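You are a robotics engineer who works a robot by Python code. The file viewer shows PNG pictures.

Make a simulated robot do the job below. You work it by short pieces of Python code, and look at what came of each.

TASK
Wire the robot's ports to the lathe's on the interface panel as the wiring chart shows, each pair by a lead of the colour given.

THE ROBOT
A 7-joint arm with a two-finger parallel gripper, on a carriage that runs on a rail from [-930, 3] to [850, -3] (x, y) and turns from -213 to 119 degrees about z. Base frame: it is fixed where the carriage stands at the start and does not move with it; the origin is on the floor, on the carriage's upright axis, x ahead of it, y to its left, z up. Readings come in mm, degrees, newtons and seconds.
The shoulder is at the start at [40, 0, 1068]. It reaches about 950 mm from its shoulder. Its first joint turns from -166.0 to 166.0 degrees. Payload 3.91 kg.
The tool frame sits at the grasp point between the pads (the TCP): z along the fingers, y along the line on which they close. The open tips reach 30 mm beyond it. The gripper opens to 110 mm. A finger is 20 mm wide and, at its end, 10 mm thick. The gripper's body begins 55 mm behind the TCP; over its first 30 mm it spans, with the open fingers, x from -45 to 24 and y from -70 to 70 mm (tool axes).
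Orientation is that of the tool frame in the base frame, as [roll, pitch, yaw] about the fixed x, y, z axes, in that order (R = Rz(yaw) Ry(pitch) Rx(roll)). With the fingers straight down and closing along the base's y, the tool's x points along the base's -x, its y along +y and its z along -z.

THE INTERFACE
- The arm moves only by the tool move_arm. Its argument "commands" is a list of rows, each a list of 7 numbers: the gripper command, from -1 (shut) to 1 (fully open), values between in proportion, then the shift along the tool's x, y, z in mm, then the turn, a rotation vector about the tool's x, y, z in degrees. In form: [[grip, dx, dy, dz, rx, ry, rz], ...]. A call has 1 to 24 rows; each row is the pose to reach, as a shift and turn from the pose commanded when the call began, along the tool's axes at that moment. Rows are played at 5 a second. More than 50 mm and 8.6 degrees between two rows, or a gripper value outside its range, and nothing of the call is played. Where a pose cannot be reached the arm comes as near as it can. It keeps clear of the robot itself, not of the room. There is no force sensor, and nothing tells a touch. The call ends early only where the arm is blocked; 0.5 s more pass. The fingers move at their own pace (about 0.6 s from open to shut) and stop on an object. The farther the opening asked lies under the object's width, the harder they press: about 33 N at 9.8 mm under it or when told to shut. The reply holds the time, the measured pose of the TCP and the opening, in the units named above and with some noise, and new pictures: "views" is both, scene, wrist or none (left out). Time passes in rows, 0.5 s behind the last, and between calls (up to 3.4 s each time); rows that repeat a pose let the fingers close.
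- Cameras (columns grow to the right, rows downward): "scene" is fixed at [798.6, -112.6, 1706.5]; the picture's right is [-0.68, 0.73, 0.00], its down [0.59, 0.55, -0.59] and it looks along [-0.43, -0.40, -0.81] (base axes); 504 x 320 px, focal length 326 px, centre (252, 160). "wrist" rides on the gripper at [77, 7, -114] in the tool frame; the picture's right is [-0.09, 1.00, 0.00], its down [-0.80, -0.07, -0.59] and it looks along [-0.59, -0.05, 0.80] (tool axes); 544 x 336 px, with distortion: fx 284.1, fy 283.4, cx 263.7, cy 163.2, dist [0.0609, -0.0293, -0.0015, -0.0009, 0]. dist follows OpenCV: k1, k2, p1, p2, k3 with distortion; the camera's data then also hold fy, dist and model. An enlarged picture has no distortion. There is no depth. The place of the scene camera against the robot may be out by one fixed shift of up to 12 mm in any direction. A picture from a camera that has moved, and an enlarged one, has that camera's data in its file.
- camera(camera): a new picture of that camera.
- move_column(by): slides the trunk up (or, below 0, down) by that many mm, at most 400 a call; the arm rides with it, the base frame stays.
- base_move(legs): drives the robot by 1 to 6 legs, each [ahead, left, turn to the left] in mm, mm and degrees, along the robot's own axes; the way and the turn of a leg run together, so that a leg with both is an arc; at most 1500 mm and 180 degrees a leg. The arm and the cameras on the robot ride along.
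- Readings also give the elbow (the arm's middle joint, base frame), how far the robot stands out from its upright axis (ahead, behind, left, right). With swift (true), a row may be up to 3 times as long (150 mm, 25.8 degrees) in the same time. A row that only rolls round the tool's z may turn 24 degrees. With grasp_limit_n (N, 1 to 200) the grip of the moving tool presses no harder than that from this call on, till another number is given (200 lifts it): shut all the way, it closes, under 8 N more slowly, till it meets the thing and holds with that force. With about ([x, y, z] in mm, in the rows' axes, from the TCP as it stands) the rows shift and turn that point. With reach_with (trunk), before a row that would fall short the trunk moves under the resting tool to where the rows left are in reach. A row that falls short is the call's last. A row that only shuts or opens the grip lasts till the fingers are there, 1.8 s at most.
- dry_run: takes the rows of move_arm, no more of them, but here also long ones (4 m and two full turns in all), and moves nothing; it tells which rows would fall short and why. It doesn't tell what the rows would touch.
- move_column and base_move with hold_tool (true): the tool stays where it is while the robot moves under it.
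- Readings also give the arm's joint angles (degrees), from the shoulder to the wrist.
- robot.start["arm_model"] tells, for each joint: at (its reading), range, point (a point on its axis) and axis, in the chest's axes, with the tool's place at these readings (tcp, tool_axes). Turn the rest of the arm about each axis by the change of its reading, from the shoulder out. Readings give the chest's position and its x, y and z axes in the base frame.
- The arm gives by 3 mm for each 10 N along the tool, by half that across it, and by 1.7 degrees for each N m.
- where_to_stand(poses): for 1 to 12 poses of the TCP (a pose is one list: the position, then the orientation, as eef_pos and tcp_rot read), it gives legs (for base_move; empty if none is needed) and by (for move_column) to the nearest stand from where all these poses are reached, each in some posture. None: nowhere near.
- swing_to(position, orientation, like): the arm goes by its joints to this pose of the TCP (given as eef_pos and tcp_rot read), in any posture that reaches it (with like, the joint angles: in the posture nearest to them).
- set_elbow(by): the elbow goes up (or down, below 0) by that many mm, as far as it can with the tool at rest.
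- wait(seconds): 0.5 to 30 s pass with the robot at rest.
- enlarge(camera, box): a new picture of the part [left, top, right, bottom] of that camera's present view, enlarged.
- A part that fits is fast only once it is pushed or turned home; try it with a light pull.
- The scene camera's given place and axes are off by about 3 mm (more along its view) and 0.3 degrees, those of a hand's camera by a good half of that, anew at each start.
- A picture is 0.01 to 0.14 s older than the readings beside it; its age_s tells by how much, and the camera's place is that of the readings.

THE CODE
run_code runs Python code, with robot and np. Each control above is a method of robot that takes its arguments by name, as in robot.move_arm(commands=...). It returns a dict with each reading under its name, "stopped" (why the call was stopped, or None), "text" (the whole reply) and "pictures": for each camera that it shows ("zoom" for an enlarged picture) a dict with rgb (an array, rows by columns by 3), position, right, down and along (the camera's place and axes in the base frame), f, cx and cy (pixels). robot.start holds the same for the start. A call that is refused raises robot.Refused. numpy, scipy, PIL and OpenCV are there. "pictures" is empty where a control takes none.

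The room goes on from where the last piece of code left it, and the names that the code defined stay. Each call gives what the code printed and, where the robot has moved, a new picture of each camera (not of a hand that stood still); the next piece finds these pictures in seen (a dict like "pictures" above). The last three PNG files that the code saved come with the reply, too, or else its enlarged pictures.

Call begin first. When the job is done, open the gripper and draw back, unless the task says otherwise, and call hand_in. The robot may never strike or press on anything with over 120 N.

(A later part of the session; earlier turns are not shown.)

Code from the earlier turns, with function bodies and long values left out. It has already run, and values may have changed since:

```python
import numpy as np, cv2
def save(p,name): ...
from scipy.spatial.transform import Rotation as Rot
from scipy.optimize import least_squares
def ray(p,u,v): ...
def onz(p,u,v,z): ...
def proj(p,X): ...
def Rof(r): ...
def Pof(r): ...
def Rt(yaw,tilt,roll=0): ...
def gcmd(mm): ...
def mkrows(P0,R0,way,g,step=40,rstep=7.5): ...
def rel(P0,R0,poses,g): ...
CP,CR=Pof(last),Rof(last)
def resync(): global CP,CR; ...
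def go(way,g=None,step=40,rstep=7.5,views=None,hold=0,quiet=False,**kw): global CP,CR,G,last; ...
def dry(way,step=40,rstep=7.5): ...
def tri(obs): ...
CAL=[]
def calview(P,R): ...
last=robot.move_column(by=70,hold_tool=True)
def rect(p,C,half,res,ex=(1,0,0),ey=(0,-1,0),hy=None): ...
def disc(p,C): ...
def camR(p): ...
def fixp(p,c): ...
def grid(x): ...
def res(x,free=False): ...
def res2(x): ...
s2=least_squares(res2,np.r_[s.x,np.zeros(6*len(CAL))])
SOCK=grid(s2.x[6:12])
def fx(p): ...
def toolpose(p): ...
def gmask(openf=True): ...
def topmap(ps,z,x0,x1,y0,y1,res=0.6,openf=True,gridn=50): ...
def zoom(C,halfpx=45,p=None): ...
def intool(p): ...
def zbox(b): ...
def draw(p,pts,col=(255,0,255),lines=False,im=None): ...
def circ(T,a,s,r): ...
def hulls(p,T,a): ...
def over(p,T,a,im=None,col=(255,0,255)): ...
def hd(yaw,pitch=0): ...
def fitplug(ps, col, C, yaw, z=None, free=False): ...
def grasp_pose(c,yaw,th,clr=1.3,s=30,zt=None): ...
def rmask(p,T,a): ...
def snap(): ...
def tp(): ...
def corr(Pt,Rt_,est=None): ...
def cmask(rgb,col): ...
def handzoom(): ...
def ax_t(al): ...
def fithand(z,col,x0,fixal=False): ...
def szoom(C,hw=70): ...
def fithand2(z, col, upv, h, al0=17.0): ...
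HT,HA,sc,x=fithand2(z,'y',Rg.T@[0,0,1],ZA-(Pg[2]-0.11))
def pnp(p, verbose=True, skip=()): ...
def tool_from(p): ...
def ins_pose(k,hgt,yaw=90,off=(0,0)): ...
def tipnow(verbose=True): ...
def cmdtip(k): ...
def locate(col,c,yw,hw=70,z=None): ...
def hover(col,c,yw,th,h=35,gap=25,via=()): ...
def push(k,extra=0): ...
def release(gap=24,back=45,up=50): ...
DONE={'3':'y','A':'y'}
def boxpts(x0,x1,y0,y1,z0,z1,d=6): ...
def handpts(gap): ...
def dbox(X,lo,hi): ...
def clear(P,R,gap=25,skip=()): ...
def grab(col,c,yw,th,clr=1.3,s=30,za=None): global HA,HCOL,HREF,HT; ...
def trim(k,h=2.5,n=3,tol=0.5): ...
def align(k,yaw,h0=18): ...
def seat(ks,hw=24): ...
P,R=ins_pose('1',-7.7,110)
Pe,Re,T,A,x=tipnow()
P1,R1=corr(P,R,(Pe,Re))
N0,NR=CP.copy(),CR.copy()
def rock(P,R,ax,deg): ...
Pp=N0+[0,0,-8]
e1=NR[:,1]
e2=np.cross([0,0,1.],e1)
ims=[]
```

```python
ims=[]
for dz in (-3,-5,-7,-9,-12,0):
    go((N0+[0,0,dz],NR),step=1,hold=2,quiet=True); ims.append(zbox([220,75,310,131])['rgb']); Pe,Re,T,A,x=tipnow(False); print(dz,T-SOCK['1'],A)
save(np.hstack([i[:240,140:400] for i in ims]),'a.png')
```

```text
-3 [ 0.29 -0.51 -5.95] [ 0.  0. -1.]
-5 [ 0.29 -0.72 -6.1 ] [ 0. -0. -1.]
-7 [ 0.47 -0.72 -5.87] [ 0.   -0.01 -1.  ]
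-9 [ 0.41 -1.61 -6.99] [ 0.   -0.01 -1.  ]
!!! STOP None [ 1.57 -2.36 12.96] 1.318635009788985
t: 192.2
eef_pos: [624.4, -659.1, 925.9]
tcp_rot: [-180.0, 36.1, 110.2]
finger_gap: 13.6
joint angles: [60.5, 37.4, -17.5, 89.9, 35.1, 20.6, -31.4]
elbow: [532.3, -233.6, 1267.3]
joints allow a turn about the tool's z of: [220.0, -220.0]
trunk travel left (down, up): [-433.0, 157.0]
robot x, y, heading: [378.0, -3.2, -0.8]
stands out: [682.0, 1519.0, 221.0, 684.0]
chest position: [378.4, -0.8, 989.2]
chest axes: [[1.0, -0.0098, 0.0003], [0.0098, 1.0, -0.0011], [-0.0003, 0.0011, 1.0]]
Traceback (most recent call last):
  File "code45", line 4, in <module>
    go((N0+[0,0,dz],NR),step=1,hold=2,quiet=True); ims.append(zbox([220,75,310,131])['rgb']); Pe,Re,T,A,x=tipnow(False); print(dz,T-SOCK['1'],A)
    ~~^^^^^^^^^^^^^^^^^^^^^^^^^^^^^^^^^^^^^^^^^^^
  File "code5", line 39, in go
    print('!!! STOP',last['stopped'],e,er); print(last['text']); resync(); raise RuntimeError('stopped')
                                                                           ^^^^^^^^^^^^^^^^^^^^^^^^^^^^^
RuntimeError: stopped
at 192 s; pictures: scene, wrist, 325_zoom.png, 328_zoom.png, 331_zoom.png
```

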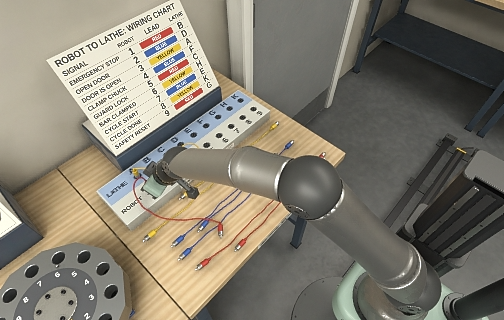

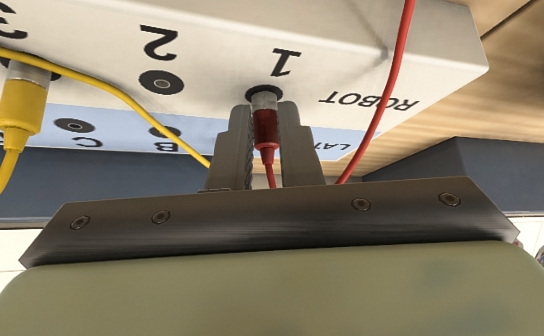

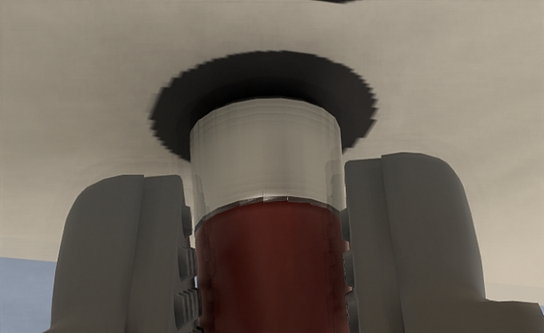

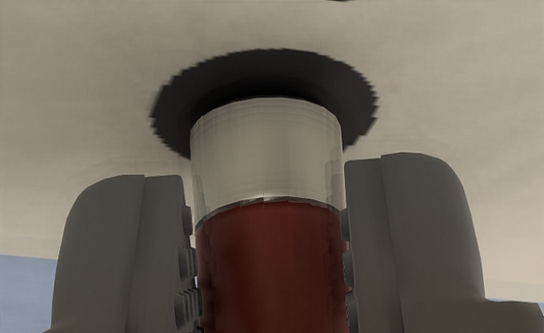

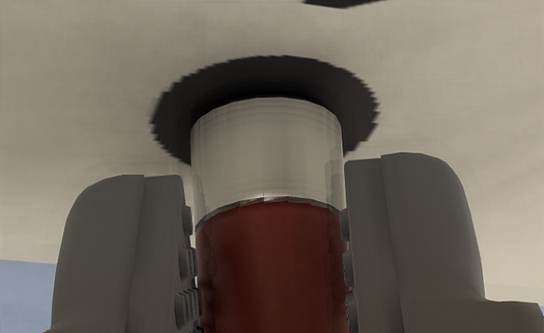

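```python
CP,CR=N0+[0,0,-12],NR
ims=[zbox([220,75,310,131])['rgb']]
go((N0,NR),step=3,hold=2,quiet=True); ims.append(zbox([220,75,310,131])['rgb'])
go((N0,NR),g=gcmd(22),hold=2,quiet=True); Ta=tipnow(False)[2]
go((N0,NR),g=-1,hold=2,quiet=True); Tb=tipnow(False)[2]; print('shift on closing',Tb-Ta,Tb-SOCK['1'])
sh=NR[:,1]*((Tb-Ta)@NR[:,1]); N0=N0+sh
def loaded(P,R,F):
    # command that presses with F newtons along the plug while the tool stays at P,R
    f=HA*F; d=f*[0.15,0.15,0.3]; m=np.cross(HT/1000,f)
    return P+R@d, R@Rot.from_rotvec(np.radians(1.7*m)).as_matrix()
for F in (10,20,30,40):
    go(loaded(N0,NR,F),step=1,hold=2,quiet=True); ims.append(zbox([220,75,310,131])['rgb']); Pe,Re,T,A,x=tipnow(False); print(F,T-SOCK['1'],A.round(3).tolist())
go((N0,NR),step=3,hold=2,quiet=True)
save(np.hstack([i[:240,140:400] for i in ims]),'a.png')
```

```text
shift on closing [-0.08 -0.08  0.01] [-0.69 -0.61 -6.91]
10 [-0.48 -1.   -7.25] [-0.006, 0.0, -1.0]
20 [-0.16 -0.34 -6.73] [-0.001, 0.006, -1.0]
30 [-0.01 -0.67 -6.87] [-0.004, 0.011, -1.0]
40 [ 0.12 -1.7  -7.25] [-0.003, 0.015, -1.0]
at 201 s; pictures: scene, wrist, a.png
```

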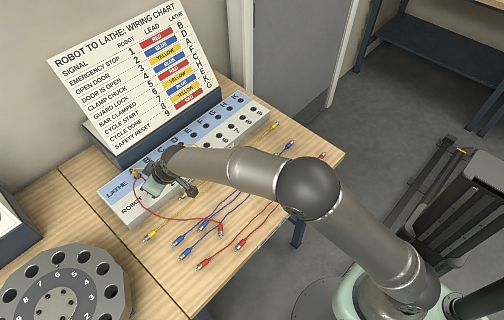

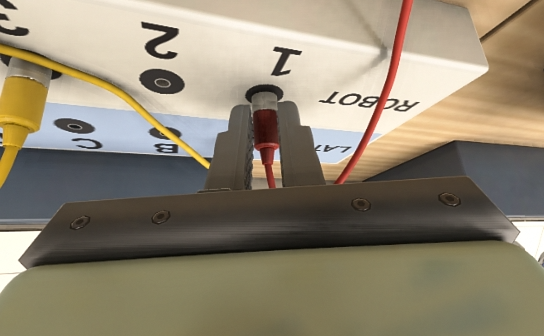

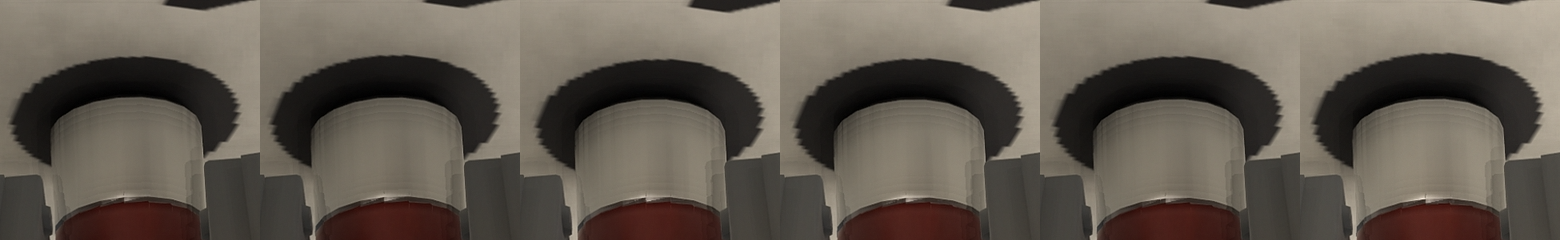

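```python
p=release()
go((CP,CR),g=1,quiet=True)
print(clear([560,-585,928],Rt(110,-58),110))
go([([570,-570,975],Rt(110,-45)),([560,-585,928],Rt(110,-58))],step=15,rstep=4,hold=2,views='both')
p=fx(snap()); ims=[]
for k in '31A':
    z=zoom(SOCK[k]+[0,0,12],45,p); u,v=proj(z,SOCK[k]).astype(int); u=int(np.clip(u,130,414)); ims.append(z['rgb'][::-1,::-1][:,544-u-130:544-u+130])
save(cv2.resize(np.hstack(ims),None,fx=1.7,fy=1.7,interpolation=cv2.INTER_CUBIC),'a.png'); print(p['position'])
```

```text
[(18.6, 'tips', 'panel'), (31.7, 'tips', 'p3'), (34.6, 'fing', 'panel')]
at [ 561.4 -588.   928.5] err [ 1.4 -3.   0.5] 0.10 gap 109.7 J [120.7, 37.1, 52.5, 120.4, 25.1, -26.6, -49.7]
[ 520.09 -455.78  923.84]
at 208 s; pictures: scene, wrist, a.png
```

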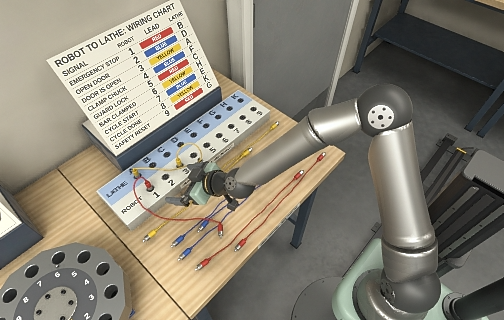

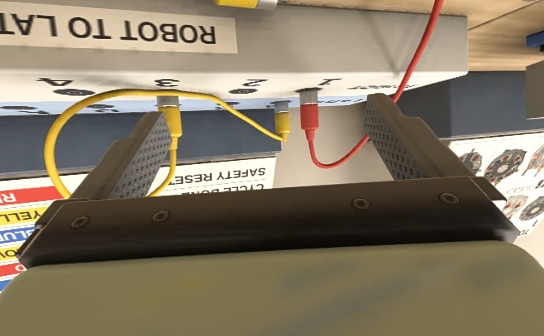

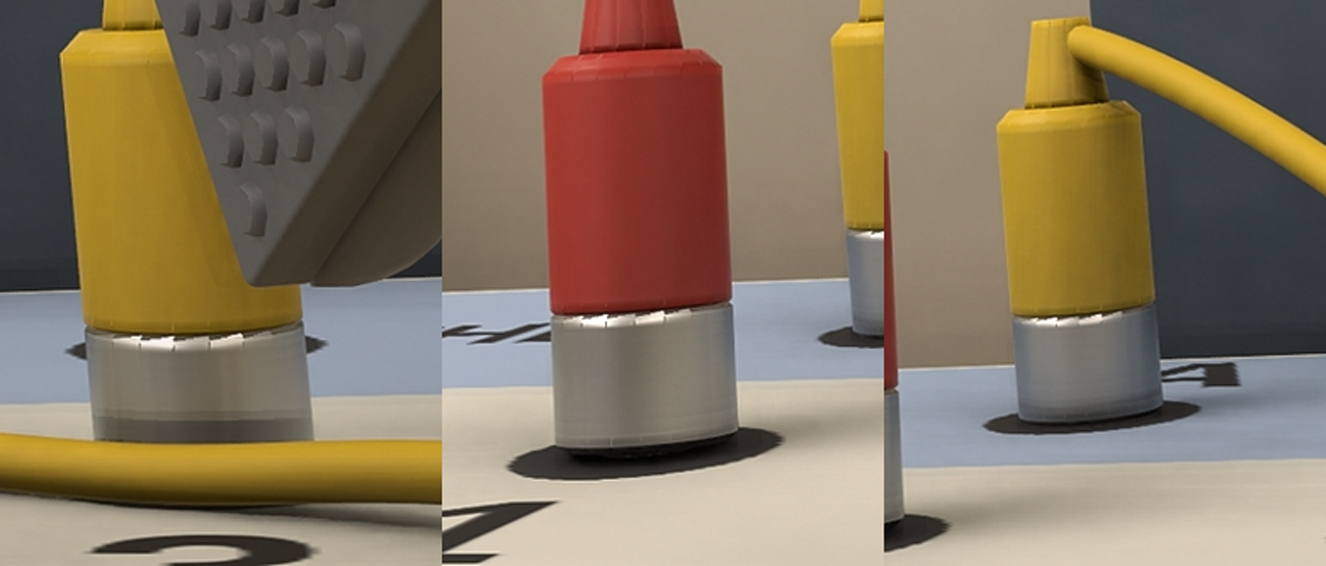

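```python
go([([570,-570,985],Rt(110,-40)),([600,-600,1030],Rt(60,-10))],step=20,rstep=5,quiet=True)
s1=SOCK['1']; Rv=Rt(30,0); top=s1+[0,0,33.7+30]
print(clear(top,Rv,24,skip='1'))
go((top+[0,0,75],Rv),g=gcmd(26),step=20,rstep=5,hold=2,views='both'); save(last['pictures']['wrist'],'a.png')
Pe,Re=tool_from(pnp(snap(),skip=DONE)[0])
go(corr(top+[0,0,6],Rv,(Pe,Re)),step=10,hold=2,views='both')
save(zbox([185,70,345,170])['rgb'],'b.png')
```

```text
[(30.3, 'fing', 'pA'), (32.5, 'tips', 'pA'), (33.8, 'tips', 'panel')]
at [ 630.6 -674.8 1024.2] err [1.04 1.04 0.44] 0.95 gap 25.7 J [68.1, 67.6, -46.0, 10.3, 43.2, 104.8, 72.7]
pnp C [-0.14  0.2  -0.   -0.02 -0.01  0.  ] rms 0.01
at [ 629.3 -674.6  954.4] err [-0.52  2.3   0.15] 1.27 gap 25.7 J [58.2, 63.5, -47.8, 37.5, 41.6, 89.1, 64.5]
at 216 s; pictures: scene, wrist, a.png, b.png
```

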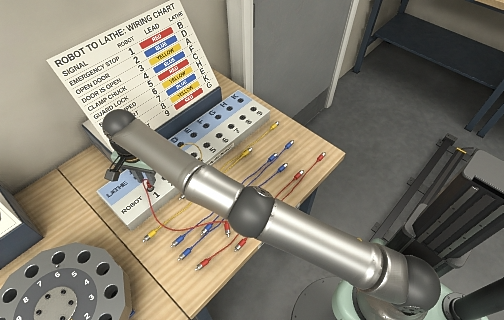

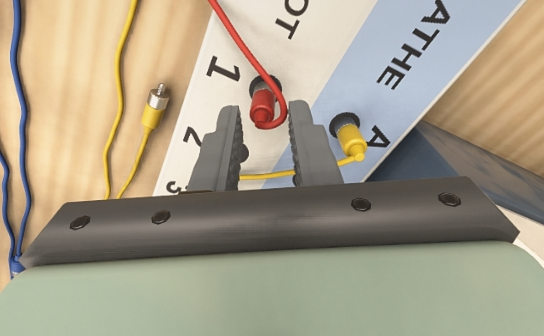

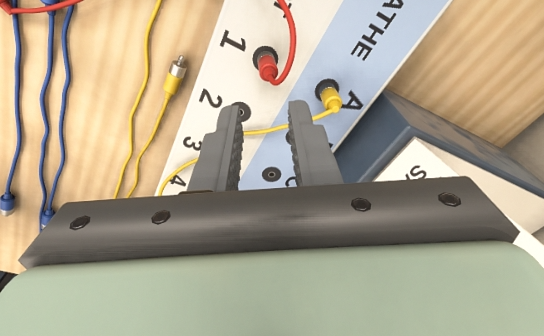

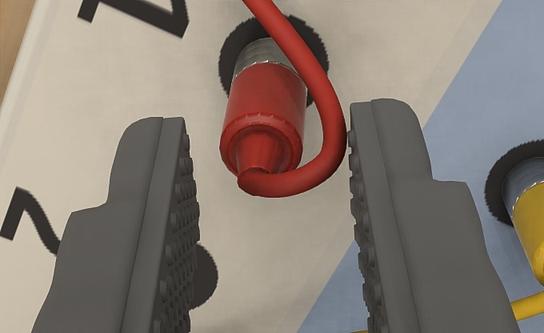

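```python
z=intool(zbox([185,70,345,170])); X=onz(z,262,149,36.0); print('shoulder in tool',X)
go((CP+CR@[X[0],X[1],0],CR),hold=2,quiet=True)
go((CP,CR),g=gcmd(9.5),hold=2)
B0=CP.copy(); ims=[zbox([205,70,325,144])['rgb']]
for dz in (-6,-9,-12,-15):
    go((B0+[0,0,dz],CR),step=1.5,hold=2,quiet=True); ims.append(zbox([205,70,325,144])['rgb']); print(dz,tp()[0]-top,last['finger_gap'])
go((B0,CR),step=4,hold=1,quiet=True); go((CP,CR),g=gcmd(26),hold=2,quiet=True)
save(np.hstack([i[:,110:430] for i in ims]),'a.png')
```

```text
shoulder in tool [-0.77 -1.67 36.  ]
at [ 628.1 -675.4  955.8] err [-0.24  0.41  1.54] 1.10 gap 10.7 J [58.2, 63.4, -47.9, 37.3, 41.4, 89.6, 64.6]
-6 [-2.9   2.45  7.49] 10.0
-9 [-3.19  2.5   7.34] 9.9
!!! STOP None [-0.84  2.41 14.34] 1.4366041908829588
t: 222.5
eef_pos: [627.5, -673.4, 956.6]
tcp_rot: [179.7, 0.6, 30.0]
finger_gap: 9.9
joint angles: [57.7, 63.0, -48.0, 38.6, 41.1, 88.6, 64.1]
elbow: [579.8, -317.2, 1138.5]
joints allow a turn about the tool's z of: [110.0, -250.0]
trunk travel left (down, up): [-433.0, 157.0]
robot x, y, heading: [378.0, -3.2, -0.8]
stands out: [682.0, 1519.0, 222.0, 728.0]
chest position: [379.2, -1.5, 987.6]
chest axes: [[1.0, -0.0098, 0.0004], [0.0098, 1.0, -0.0013], [-0.0004, 0.0013, 1.0]]
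Traceback (most recent call last):
  File "code49", line 7, in <module>
    go((B0+[0,0,dz],CR),step=1.5,hold=2,quiet=True); ims.append(zbox([205,70,325,144])['rgb']); print(dz,tp()[0]-top,last['finger_gap'])
    ~~^^^^^^^^^^^^^^^^^^^^^^^^^^^^^^^^^^^^^^^^^^^^^
  File "code5", line 39, in go
    print('!!! STOP',last['stopped'],e,er); print(last['text']); resync(); raise RuntimeError('stopped')
                                                                           ^^^^^^^^^^^^^^^^^^^^^^^^^^^^^
RuntimeError: stopped
at 223 s; pictures: scene, wrist, 374_zoom.png, 376_zoom.png, 379_zoom.png
```

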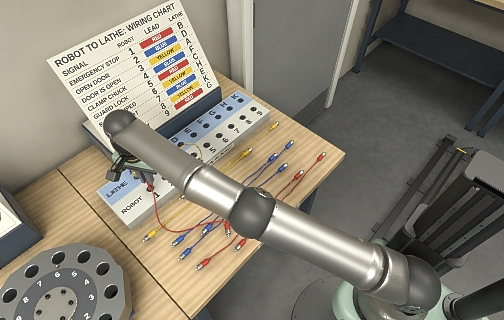

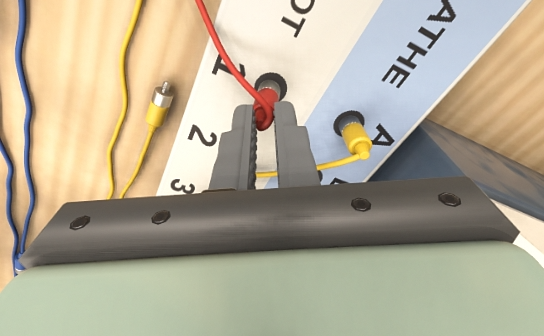

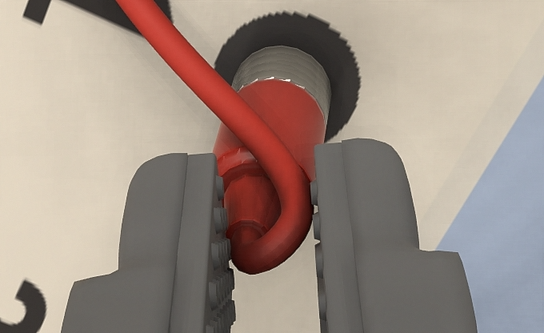

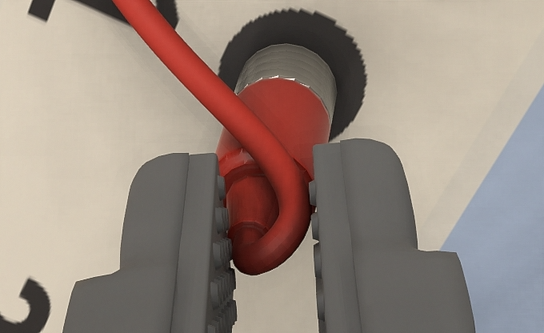

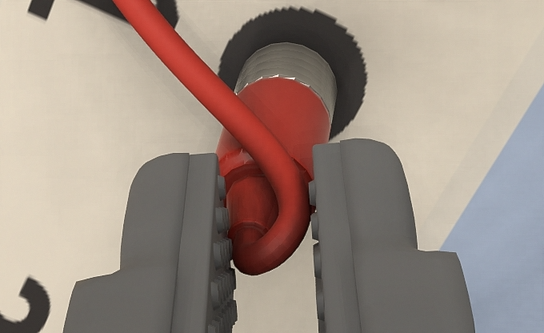

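```python
CP,CR=B0+[0,0,-12],Rv if False else CR
go((B0+[0,0,5],CR),step=6,hold=1,quiet=True); go((CP,CR),g=gcmd(26),hold=2,quiet=True)
i0=zbox([205,70,325,144])['rgb']
go([(CP+[0,0,50],CR),([600,-600,1020],Rt(60,-15))],step=20,rstep=5,quiet=True)
go([([570,-570,975],Rt(110,-45)),([560,-585,928],Rt(110,-58))],g=1,step=15,rstep=4,hold=2,views='both')
def lowlook(ks,name='a.png',fxs=1.5):
    p=fx(snap()); ims=[]
    for k in ks:
        z=zoom(SOCK[k]+[0,0,15],45,p); u,v=proj(z,SOCK[k]).astype(int); u=int(np.clip(u,110,434)); ims.append(z['rgb'][::-1,::-1][:,544-u-110:544-u+110])
    save(cv2.resize(np.hstack(ims),None,fx=fxs,fy=fxs,interpolation=cv2.INTER_CUBIC),name)
lowlook('1A'); save(i0,'b.png')
```

```text
at [ 559. -584.  930.] err [-1.  1.  2.] 0.92 gap 109.3 J [124.3, 39.0, 57.0, 121.1, 29.1, -27.5, -55.3]
at 236 s; pictures: scene, wrist, a.png, b.png
```

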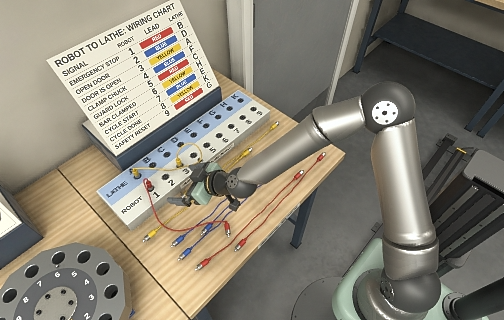

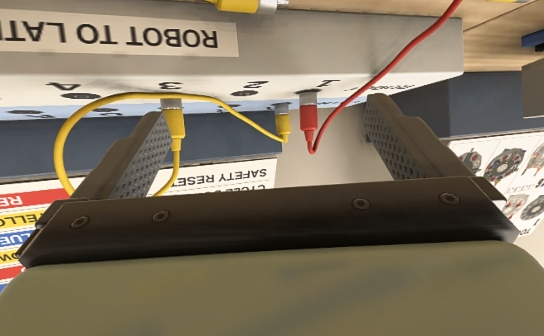

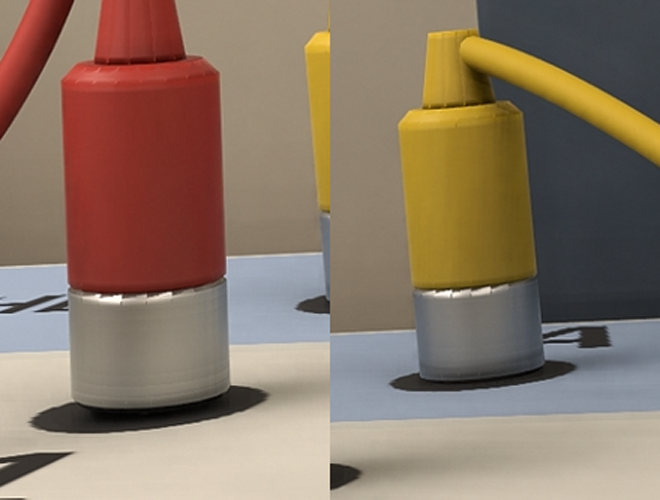

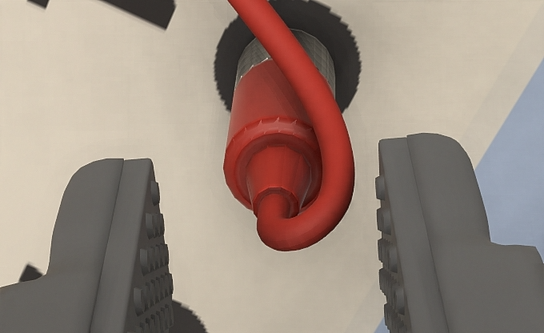

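```python
def lean(k,col):
    p=fx(snap()); z=zoom(SOCK[k]+[0,0,20],45,p); m=cmask(z['rgb'],col)
    L=[];Rr=[]
    (u0,v0),(u1,v1)=proj(z,[SOCK[k]+[0,0,15],SOCK[k]+[0,0,28]])
    for v in range(int(min(v0,v1)),int(max(v0,v1))):
        u=int(u0+(u1-u0)*(v-v0)/(v1-v0)); row=m[v]
        if not row[u]: continue
        a=u
        while a>0 and row[a-1]: a-=1
        b=u
        while b<543 and row[b+1]: b+=1
        L.append((v,(a+b)/2,b-a))
    L=np.array(L); ok=abs(L[:,2]-np.median(L[:,2]))<4; co=np.polyfit(L[ok,0],L[ok,1],1)
    d0=ray(z,np.polyval(co,v0),v0)[1]; d1=ray(z,np.polyval(co,v1),v1)[1]; n=np.cross(d0,d1); n/=np.linalg.norm(n)
    nh=n[:2]/np.linalg.norm(n[:2]); t=-np.degrees(np.arcsin(n[2]))
    print(k,'top leans %.2f deg toward'%t,nh,'rows',ok.sum(),len(L)); return nh,t
l1=lean('1','r'); lA=lean('A','y'); 
go([([590,-570,985],Rt(100,-40)),([680,-600,1010],Rt(40,-35)),([690,-660,975],Rt(15,-45))],step=20,rstep=5,hold=2,views='both')
l2=lean('1','r'); lB=lean('A','y')
for a,b in((l1,l2),(lA,lB)): print(np.linalg.solve(np.array([a[0],b[0]]),[a[1],b[1]]))
```

```text
1 top leans 2.10 deg toward [-0.9  -0.44] rows 90 90
A top leans -0.59 deg toward [-0.93 -0.36] rows 73 73
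at [ 688.9 -650.4  980. ] err [-1.1  9.6  5. ] 2.96 gap 109.3 J [57.8, 73.5, 19.8, 12.1, 118.1, -106.5, -80.5]
1 top leans 2.16 deg toward [-0.28  0.96] rows 77 98
A top leans 0.21 deg toward [-0.55  0.84] rows 90 90
[-3.01  1.37]
[0.42 0.53]
at 242 s; pictures: scene, wrist, 395_zoom.png, 399_zoom.png, 401_zoom.png
```

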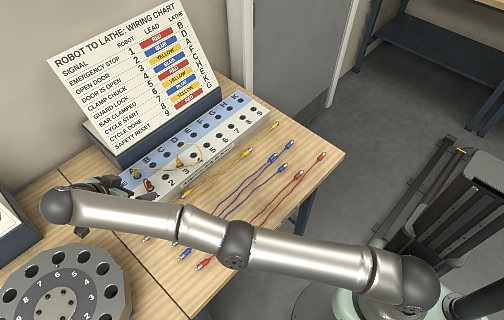

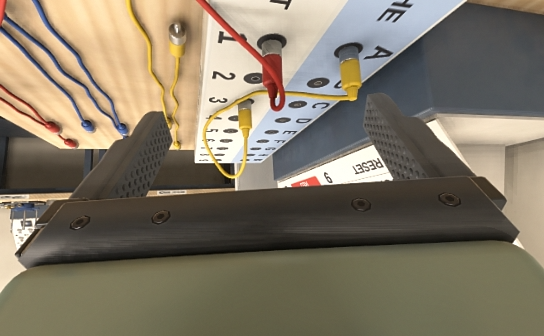

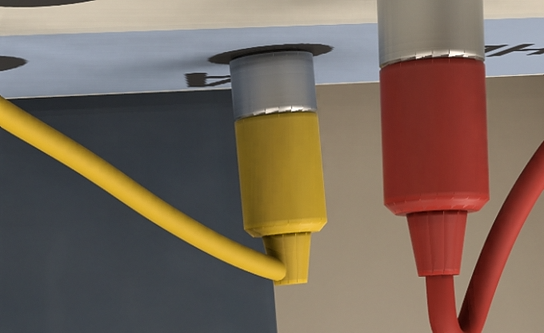

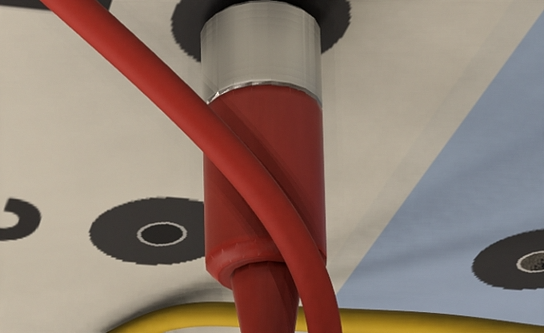

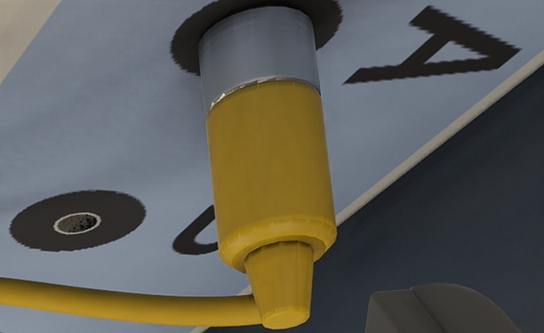

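```python
go([([660,-590,1020],Rt(45,-35)),([540,-520,1050],Rt(80,-25))],step=25,rstep=5)
def swing(P,R,like):
    global last,CP,CR
    last=robot.swing_to(position=[float(x) for x in P],orientation=[float(x) for x in Rot.from_matrix(R).as_euler('xyz',degrees=True)],like=[float(x) for x in like])
    CP,CR=np.array(P,float),R; print('swung',Pof(last),last['stopped'],last['joint angles'])
go(([480,-480,1100],Rt(90,-5)),step=30)
swing([480,-490,1100],Rt(90,0),[70,25,-15,80,8,75,0])
```

```text
at [ 529.7 -519.6 1054.1] err [-10.3   0.4   4.1] 3.08 gap 109.3 J [108.8, 13.3, 40.3, 103.8, 154.7, -46.0, -139.4]
!!! STOP None [-11.4  -2.9   3.9] 3.0999686475683954
t: 247.0
eef_pos: [468.6, -482.9, 1103.9]
tcp_rot: [178.3, 4.1, 92.3]
finger_gap: 109.3
joint angles: [134.3, 19.8, 64.1, 92.5, 162.2, -74.7, -161.0]
elbow: [338.9, -127.8, 1339.8]
joints allow a turn about the tool's z of: [330.0, -20.0]
trunk travel left (down, up): [-433.0, 157.0]
robot x, y, heading: [378.0, -3.2, -0.8]
stands out: [682.0, 1519.0, 220.0, 522.0]
chest position: [378.7, -1.4, 988.9]
chest axes: [[1.0, -0.0098, -0.0002], [0.0098, 1.0, 0.0], [0.0002, 0.0, 1.0]]
Traceback (most recent call last):
  File "code52", line 7, in <module>
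    go(([480,-480,1100],Rt(90,-5)),step=30)
    ~~^^^^^^^^^^^^^^^^^^^^^^^^^^^^^^^^^^^^^
  File "code5", line 39, in go
    print('!!! STOP',last['stopped'],e,er); print(last['text']); resync(); raise RuntimeError('stopped')
                                                                           ^^^^^^^^^^^^^^^^^^^^^^^^^^^^^
RuntimeError: stopped
at 247 s; pictures: scene, wrist
```

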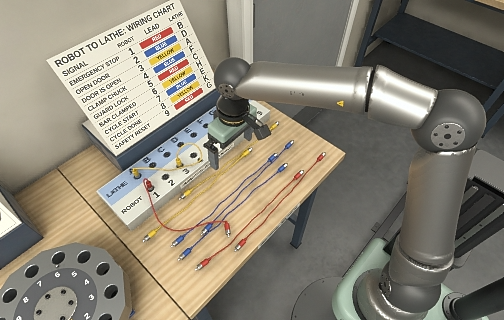

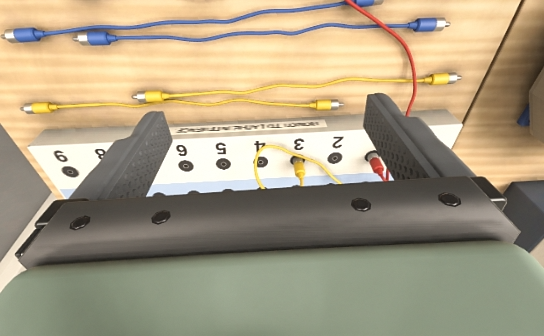

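```python
go(([460,-430,1170],Rt(90,-5)),step=30)
def swing(P,R,like):
    global last,CP,CR
    last=robot.swing_to(position=[float(x) for x in P],orientation=[float(x) for x in Rot.from_matrix(R).as_euler('xyz',degrees=True)],like=[float(x) for x in like])
    CP,CR=np.array(P,float),R; print('swung',Pof(last),last['stopped'],last['joint angles'])
swing([460,-440,1170],Rt(90,0),[70,15,-15,80,8,85,0])
go(([540,-520,1060],Rt(70,-15)),g=gcmd(26),step=30,views='both')
```

```text
at [ 460.  -431.1 1169.2] err [ 0.  -1.1 -0.8] 0.31 gap 109.3 J [158.8, 17.5, 92.2, 93.1, 160.2, -83.3, -156.2]
Traceback (most recent call last):
  File "code53", line 7, in <module>
    swing([460,-440,1170],Rt(90,0),[70,15,-15,80,8,85,0])
    ~~~~~^^^^^^^^^^^^^^^^^^^^^^^^^^^^^^^^^^^^^^^^^^^^^^^^
  File "code53", line 5, in swing
    last=robot.swing_to(position=[float(x) for x in P],orientation=[float(x) for x in Rot.from_matrix(R).as_euler('xyz',degrees=True)],like=[float(x) for x in like])
Refused: it found no way there; nothing moved
at 248 s; pictures: scene, wrist
```

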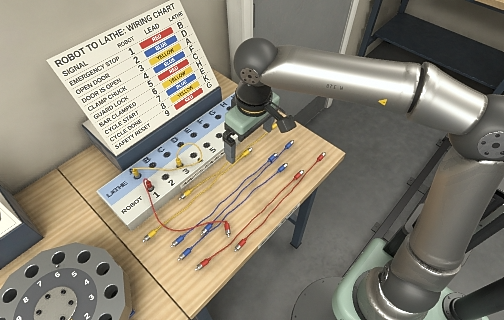

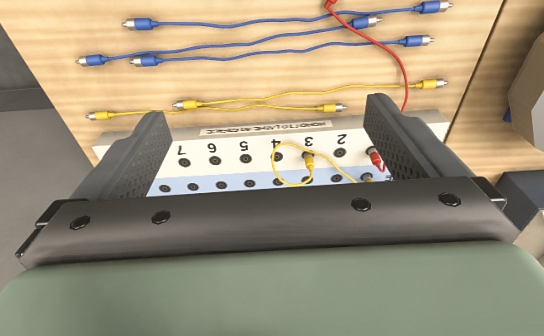

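```python
AM=robot.start['arm_model']
def fk(q,chest=None,pts=False):
    chest=np.array(last['chest position']) if chest is None else np.array(chest,float); CA=np.array(last['chest axes']).T
    Tm=np.eye(4); out=[]
    for i in range(7):
        ax=np.array(AM['axis'][i]); ax=ax/np.linalg.norm(ax); pt=np.array(AM['point'][i])
        out.append(Tm[:3,:3]@pt+Tm[:3,3])
        M=np.eye(4); M[:3,:3]=Rot.from_rotvec(ax*np.radians(q[i]-AM['at'][i])).as_matrix(); M[:3,3]=pt-M[:3,:3]@pt; Tm=Tm@M
    P=chest+CA@(Tm[:3,:3]@np.array(AM['tcp'])+Tm[:3,3]); R=Rot.from_matrix(CA@Tm[:3,:3]@np.array(AM['tool_axes']).T).as_matrix()
    return (P,R,[chest+CA@o for o in out]) if pts else (P,R)
q0=np.array(last['joint angles']); print(fk(q0)[0],Pof(last))
path=[q0,[120,0,45,95,150,-45,-145],[95,-5,10,105,140,-10,-135],[90,-5,0,105,75,0,-70],[85,-5,-5,105,10,10,-5],[80,5,-10,95,8,50,0],[75,15,-12,85,8,80,0]]
for a,b in zip(path[:-1],path[1:]):
    print([fk(np.array(a)*(1-t)+np.array(b)*t)[0].round().tolist() for t in (0.25,0.5,0.75,1)])
```

```text
[ 459.69 -430.18 1169.14] [ 460.  -431.1 1169.2]
[[469.0, -467.0, 1160.0], [474.0, -498.0, 1168.0], [478.0, -522.0, 1194.0], [481.0, -536.0, 1238.0]]
[[471.0, -549.0, 1247.0], [461.0, -557.0, 1258.0], [452.0, -561.0, 1271.0], [443.0, -562.0, 1283.0]]
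[[431.0, -566.0, 1295.0], [423.0, -568.0, 1305.0], [418.0, -569.0, 1310.0], [413.0, -570.0, 1310.0]]
[[420.0, -569.0, 1305.0], [424.0, -567.0, 1297.0], [423.0, -564.0, 1286.0], [417.0, -560.0, 1276.0]]
[[424.0, -562.0, 1243.0], [429.0, -558.0, 1213.0], [434.0, -550.0, 1186.0], [438.0, -537.0, 1163.0]]
[[449.0, -528.0, 1148.0], [459.0, -518.0, 1136.0], [469.0, -507.0, 1126.0], [478.0, -495.0, 1119.0]]
at 248 s; pictures: none, as the robot has not moved
```

```python
for q in path[1:]:
    try: swing(*fk(q),q)
    except robot.Refused as e: print('refused',q,e); break
```

```text
swung [ 481.  -537.4 1236.7] None [129.0, 0.2, 54.1, 94.7, 149.8, -45.3, -144.9]
swung [ 441.8 -562.3 1281.8] None [92.0, -5.0, 7.0, 105.0, 140.4, -9.9, -135.8]
swung [ 412.6 -568.9 1307.4] None [91.5, -5.0, 1.4, 105.1, 97.5, 0.1, -92.6]
swung [ 416.8 -560.6 1274.5] None [86.8, -5.0, -3.4, 104.9, 11.3, 10.2, -6.2]
swung [ 437.5 -535.6 1162.4] None [85.5, 4.8, -4.3, 95.3, 7.5, 49.7, 0.0]
swung [ 477.6 -494.9 1118. ] None [75.3, 14.8, -11.7, 85.3, 8.0, 79.7, -0.2]
at 260 s; pictures: scene, wrist
```

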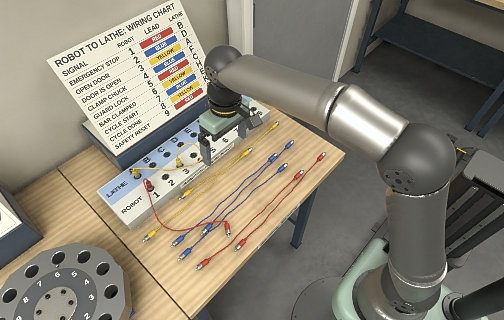

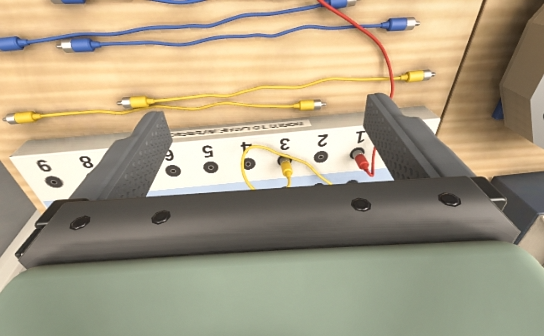

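```python
def edgepts(p,C,n=48):
    th=np.linspace(0,2*np.pi,n,endpoint=False); rr=np.arange(8.0,14.01,0.2)
    D=np.stack([np.cos(th),np.sin(th),0*th],1); X=C+rr[None,:,None]*D[:,None,:]
    uv=proj(p,X.reshape(-1,3)).reshape(n,len(rr),2).astype(np.float32)
    im=cv2.remap(p['rgb'].astype(np.float32),uv[...,0],uv[...,1],cv2.INTER_LINEAR,borderValue=(-99,-99,-99)); g=im.mean(2); out=[]
    lo=g[:,:4].mean(1); hi=g[:,-4:].mean(1); Hi=np.percentile(hi,80); 
    for i in range(n):
        if g[i].min()<0 or uv[i,:,1].max()>176 or hi[i]<0.8*Hi or lo[i]>0.55*hi[i] or hi[i]-lo[i]<40: continue
        a=im[i,:4].mean(0); b=im[i,-4:].mean(0)
        if a.max()-a.min()>22 or b[2]<0.6*b[0] or b[0]<0.55*b[2]: continue
        t=(lo[i]+hi[i])/2; s=np.where((g[i,:-1]<t)&(g[i,1:]>=t))[0]
        if len(s)!=1 or np.diff(g[i]).min()<-0.06*(hi[i]-lo[i]): continue
        j=s[0]; f=(t-g[i,j])/(g[i,j+1]-g[i,j]); out.append(uv[i,j]*(1-f)+uv[i,j+1]*f)
    return np.array(out)
def rays(p,uv):
    K=np.array([[p['f'],0,p['cx']],[0,p.get('fy',p['f']),p['cy']],[0,0,1]])
    xy=cv2.undistortPoints(np.array(uv,float)[:,None],K,np.array(p['dist'],float) if p.get('dist') is not None else None)[:,0]
    return np.c_[xy,np.ones(len(xy))]
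def pnp(p,verbose=True,skip=()):
    p=fx(p); x=np.zeros(7); used=''
    for it in range(2):
        q=fixp(p,x); D=[];Cs=[]; used=''
        for k,C in SOCK.items():
            d=C-q['position']
            if d@q['along']<30 or -d[2]/np.linalg.norm(d)<0.2: continue
            u,v=proj(q,C)
            if not(0<u<544 and -10<v<178): continue
            e=edgepts(q,C)
            if len(e)>=10: D.append(rays(q,e)); Cs.append(np.tile(C,(len(e),1))); used+=k
        if not D: print('no discs'); return p,np.zeros(6)
        D=np.vstack(D); Cs=np.vstack(Cs)
        def f(x):
            q=fixp(p,x); W=D@camR(q).T; o=q['position']; t=(Cs[:,2]-o[2])/W[:,2]; X=o+W*t[:,None]; v=X-Cs; r=np.linalg.norm(v,axis=1); n=v/r[:,None]
            Wn=W/np.linalg.norm(W,axis=1)[:,None]; tg=np.cross([0,0,1.],n); m=np.cross(tg,Wn); m/=np.linalg.norm(m,axis=1)[:,None]
            px=(r-11.03)*abs((n*m).sum(1))*284/t
            return np.r_[(px-x[6])/0.3,x/[.7,.7,.7,.08,.08,.08,0.15]]
        s=least_squares(f,x,loss='cauchy',f_scale=1.0); x=s.x
    if verbose: print('pnp',used,len(D),x,'med %.2f'%(np.median(abs(s.fun[:-7]))*.3))
    return fixp(p,x),x[:6]
for i in (0,1,8): pnp(CAL[i][1]); print('     bundle',s2.x[12:].reshape(-1,6)[i])
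go(([560,-540,1040],Rt(100,-25)),g=gcmd(25),step=30,quiet=True)
last=robot.move_column(by=-60,hold_tool=True); resync()
HT=np.array([11.3,0,49.8]); HA=ax_t(55)
P,R=ins_pose('1',-7.3,100,off=(-1.2,0.6))
go([(P-R[:,2]*80,R),(P-R[:,2]*35,R)],step=15,rstep=5,hold=2,views='both')
Pe,Re,T,A,x=tipnow(); print(Pe-P+R[:,2]*35)
```

```text
pnp 1A2B3C4D5EFG 538 [ 0.2  -0.19  0.49  0.02  0.02  0.07  0.04] med 0.07
     bundle [ 0.32 -0.18  0.46  0.02  0.01  0.06]
pnp B3C4D5E6F7G8HK 620 [-0.61  0.07 -1.09 -0.01 -0.   -0.1   0.04] med 0.07
     bundle [-0.65  0.11 -1.06  0.    0.   -0.09]
pnp 3C4D5E 243 [ 0.33 -0.26  0.98  0.14  0.01 -0.09  0.1 ] med 0.07
     bundle [ 0.27 -0.69  0.65  0.04  0.02 -0.06]
at [ 622.6 -634.7  954.6] err [1.07 1.76 0.89] 0.45 gap 25.4 J [61.6, 28.0, -11.3, 88.8, -0.8, 28.9, 10.4]
pnp 12BCD 197 [-1.16 -0.86  0.32  0.05  0.    0.    0.01] med 0.07
[0.78 0.96 1.15]
at 265 s; pictures: scene, wrist
```

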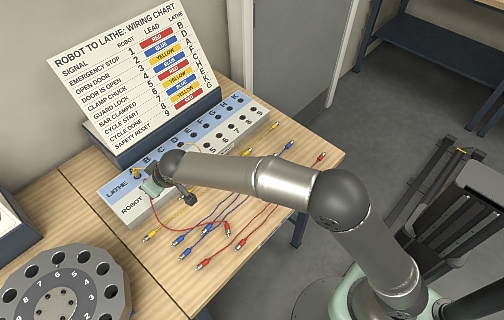

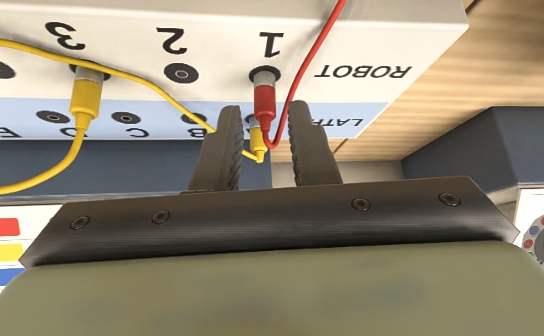

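```python
go(corr(P,R,(Pe,Re)),step=8,hold=2,quiet=True)
Pe,Re,T,A,x=tipnow(); print(Pe-P)
ims=[zbox([220,75,310,131])['rgb']]
go((CP,CR),g=-1,hold=2)
Pe,Re,T,A,x=tipnow(); print(Pe-P); ims.append(zbox([220,75,310,131])['rgb'])
Aw=-np.array([np.tan(np.radians(-3.0)),np.tan(np.radians(1.4)),1]); Aw/=np.linalg.norm(Aw)
HA=Re.T@Aw; HA[1]=0; HA/=np.linalg.norm(HA); HT=Re.T@(SOCK['1']+[0,0,-3]+Aw*4.3-Pe); print(HT,HA); HT[1]=0
save(over(handzoom(),HT,HA),'b.png')
Pt,Rtt=ins_pose('1',-7.3,100); N0,NR=corr(Pt,Rtt,(Pe,Re))
go((N0,NR),hold=2); Pe,Re,T,A,x=tipnow(); print(T-SOCK['1'],A.round(3).tolist()); ims.append(zbox([220,75,310,131])['rgb'])
def loaded(P,R,F,k=1.0):
    f=HA*F; d=f*[0.15,0.15,0.3]; m=np.cross(HT/1000,f); dv=HA*(d@HA)
    return P+R@(dv+k*(d-dv)), R@Rot.from_rotvec(np.radians(k*1.7*m)).as_matrix()
for F in (12,22,32):
    go(loaded(N0,NR,F,0.5),step=1,hold=2,quiet=True); ims.append(zbox([220,75,310,131])['rgb']); Pe,Re,T,A,x=tipnow(False); print(F,T-SOCK['1'],A.round(3).tolist())
go((N0,NR),step=3,hold=2,quiet=True)
save(np.hstack([i[:240,140:400] for i in ims]),'a.png')
```

```text
pnp 12BCD 158 [-0.66  0.43  0.79  0.09  0.    0.01  0.04] med 0.08
[-1.13 -0.13  0.96]
at [ 625.4 -656.2  924.9] err [1.17 0.99 1.01] 0.47 gap 13.7 J [63.6, 32.5, -9.8, 86.0, 0.5, 27.0, 8.5]
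pnp 12BCD 163 [-1.88  0.02 -0.35  0.    0.04 -0.04  0.01] med 0.09
[0.03 0.15 0.81]
[10.94  1.05 51.07] [0.55 0.   0.84]
at [ 627.2 -658.1  927. ] err [1.71 0.36 2.46] 0.32 gap 13.7 J [63.8, 33.4, -9.7, 83.9, 0.8, 30.4, 8.5]
pnp 12BCD 165 [-0.65  0.11 -0.18 -0.01  0.05 -0.02 -0.  ] med 0.09
[-0.56 -0.25 -7.38] [-0.0, 0.0, -1.0]
12 [-0.36 -0.49 -7.43] [0.003, -0.007, -1.0]
22 [-0.24 -0.77 -7.59] [0.005, 0.001, -1.0]
32 [-0.03 -1.08 -7.71] [0.006, -0.005, -1.0]
at 277 s; pictures: scene, wrist, b.png, a.png
```

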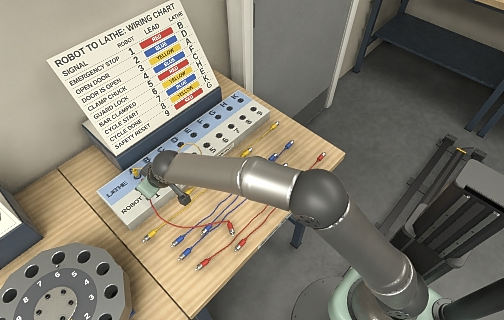

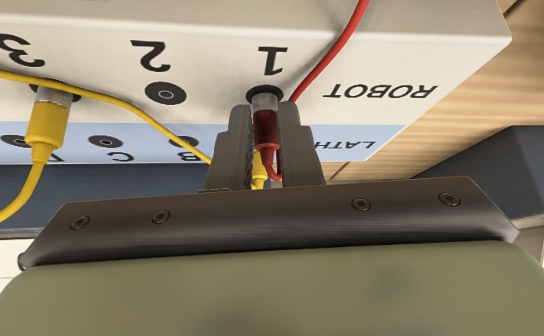

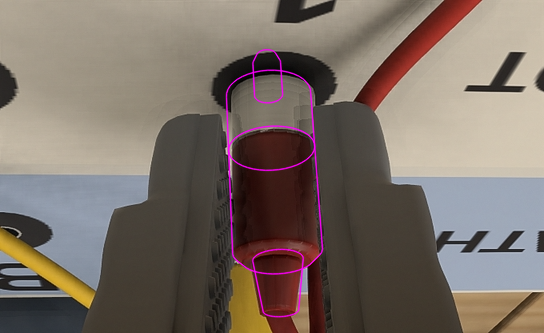

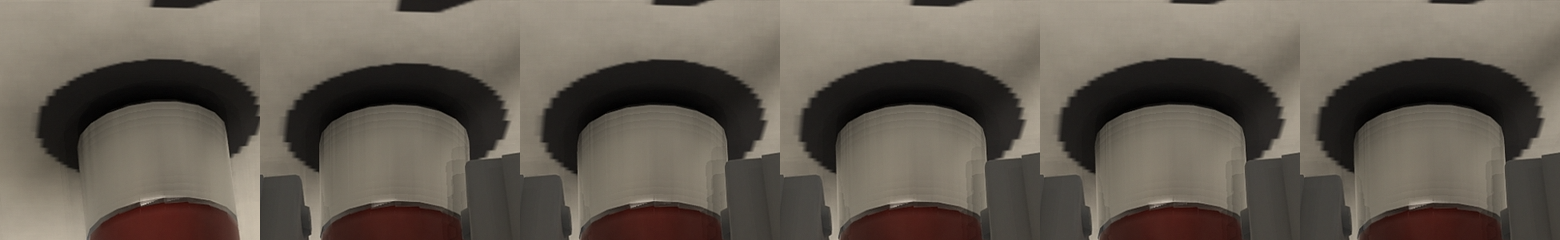

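```python
ims=[]
for dz in (2,4,6,9,15):
    go((N0+[0,0,dz],NR),step=1.5,hold=2,quiet=True); Pe,Re,T,A,x=tipnow(False); print(dz,T-SOCK['1'],A.round(3).tolist()); ims.append(zbox([220,55,310,111])['rgb'])
save(np.hstack([i[:,140:400] for i in ims]),'a.png')
z=handzoom(); save(np.hstack([z['rgb'],over(z,HT,HA)]),'b.png')
```

```text
2 [-0.05 -0.95 -7.66] [0.001, 0.003, -1.0]
4 [-0.08 -0.55 -7.5 ] [0.002, 0.005, -1.0]
6 [-0.14 -0.24 -7.44] [0.001, 0.01, -1.0]
9 [-0.18  0.18 -5.7 ] [-0.002, 0.017, -1.0]
15 [-1.24 -1.35  4.78] [-0.002, 0.003, -1.0]
at 288 s; pictures: scene, wrist, a.png, b.png
```

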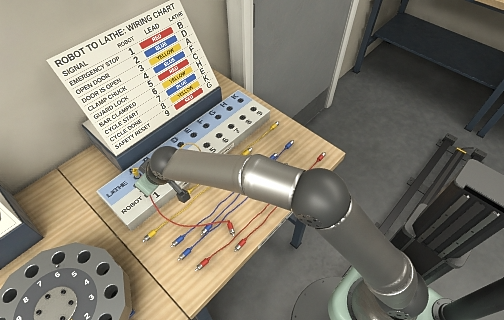

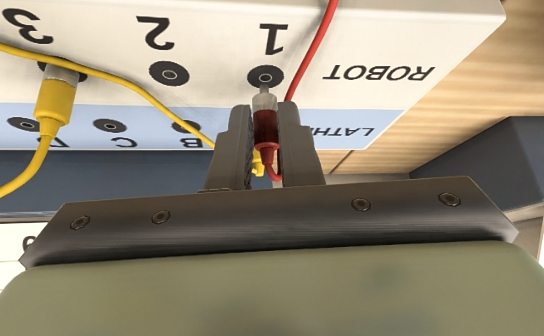

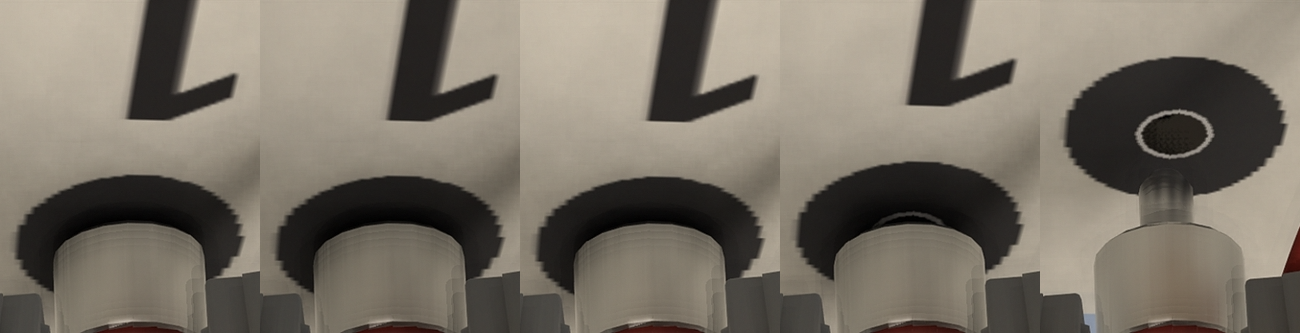

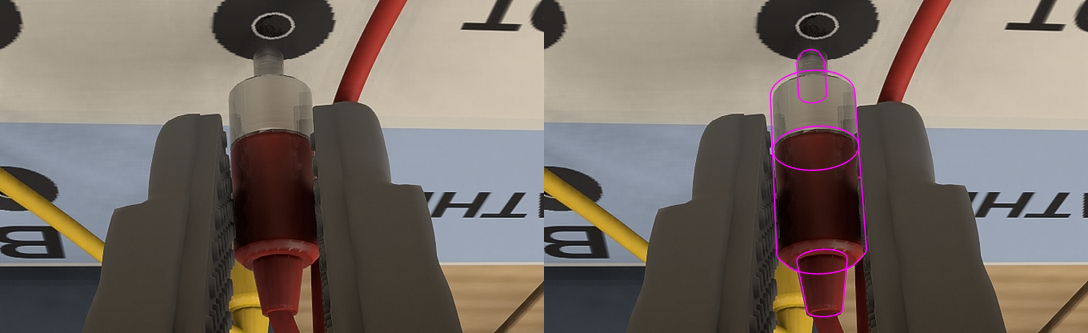

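```python
HT=HT-0.55*HA
T,A,x=trim('1',h=2.0,n=6,tol=0.35)
h=T[2]-SOCK['1'][2]; N0,NR=CP-[0,0,h],CR.copy(); ims=[]
for d in (2,5,8,11,14,17):
    go((N0-[0,0,d],NR),step=1,hold=1,quiet=True); Pe,Re,T,A,x=tipnow(False); e=T-SOCK['1']; print(d,e,'lag %.1f'%(d+e[2]),A.round(3).tolist()); ims.append(zbox([220,70,310,126])['rgb'])
save(np.hstack([i[:260,140:400] for i in ims]),'a.png')
```

```text
tip [-1.25 -1.3   5.99]
tip [-0.11 -0.27  2.87]
2 [-0.23  0.12 -0.13] lag 1.9 [-0.002, -0.002, -1.0]
5 [-0.26  0.13 -1.8 ] lag 3.2 [0.002, -0.001, -1.0]
8 [-0.23  0.12 -2.61] lag 5.4 [0.001, -0.006, -1.0]
11 [-0.19  0.2  -3.46] lag 7.5 [0.003, -0.01, -1.0]
14 [-0.14  0.49 -7.06] lag 6.9 [0.003, -0.008, -1.0]
17 [-0.09  0.56 -7.05] lag 9.9 [0.006, -0.012, -1.0]
at 304 s; pictures: scene, wrist, a.png
```

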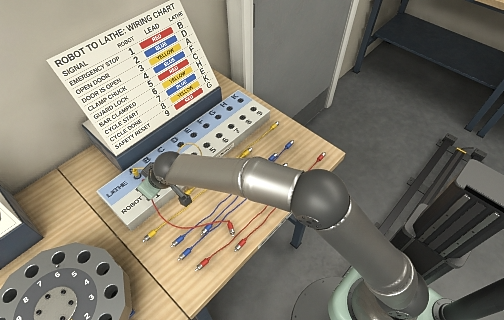

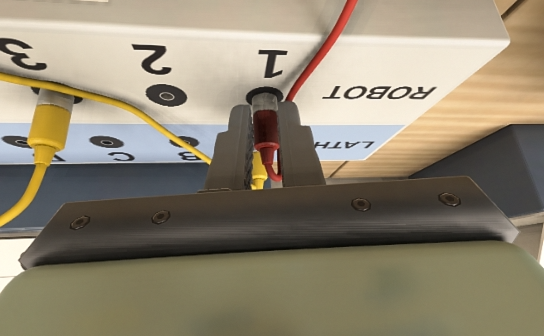

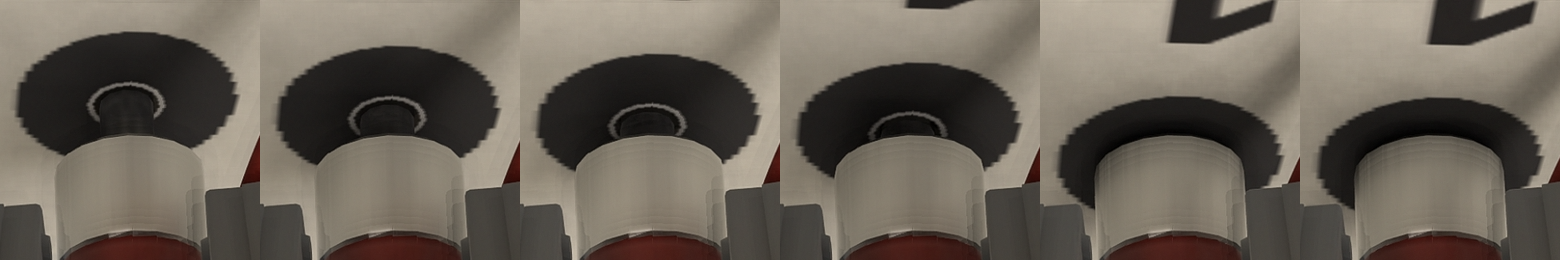

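```python
ims=[]
def log(tag):
    Pe,Re,T,A,x=tipnow(False); e=T-SOCK['1']; print(tag,e,A.round(3).tolist()); ims.append(zbox([220,70,310,126])['rgb'])
for d in (7,5,4):
    go((N0-[0,0,d],NR),step=3,hold=2,quiet=True); log(d)
go((N0+[0,0,3],NR),step=2,hold=2,quiet=True); log('out')
T,A,x=trim('1',h=2.0,n=4,tol=0.4)
h=T[2]-SOCK['1'][2]; N0,NR=CP-[0,0,h],CR.copy()
go((N0-[0,0,2],NR),step=2,hold=1,quiet=True)
go(loaded(N0-[0,0,8.3],NR,36,0.5),step=9,hold=2,quiet=True); log('fast')
go((N0-[0,0,8.3],NR),step=4,hold=2,quiet=True); log('rest')
save(np.hstack([i[:260,140:400] for i in ims]),'a.png')
```

```text
7 [-0.14  0.4  -7.09] [-0.001, 0.004, -1.0]
5 [-0.1   0.54 -6.96] [-0.002, 0.008, -1.0]
4 [-0.09  0.54 -6.9 ] [-0.0, 0.008, -1.0]
out [-0.22 -0.26  3.58] [-0.002, 0.002, -1.0]
tip [-0.19 -0.01  3.12]
fast [ 0.13 -0.28 -7.28] [0.005, -0.008, -1.0]
rest [ 0.11 -0.11 -7.29] [-0.002, 0.001, -1.0]
at 320 s; pictures: scene, wrist, a.png
```

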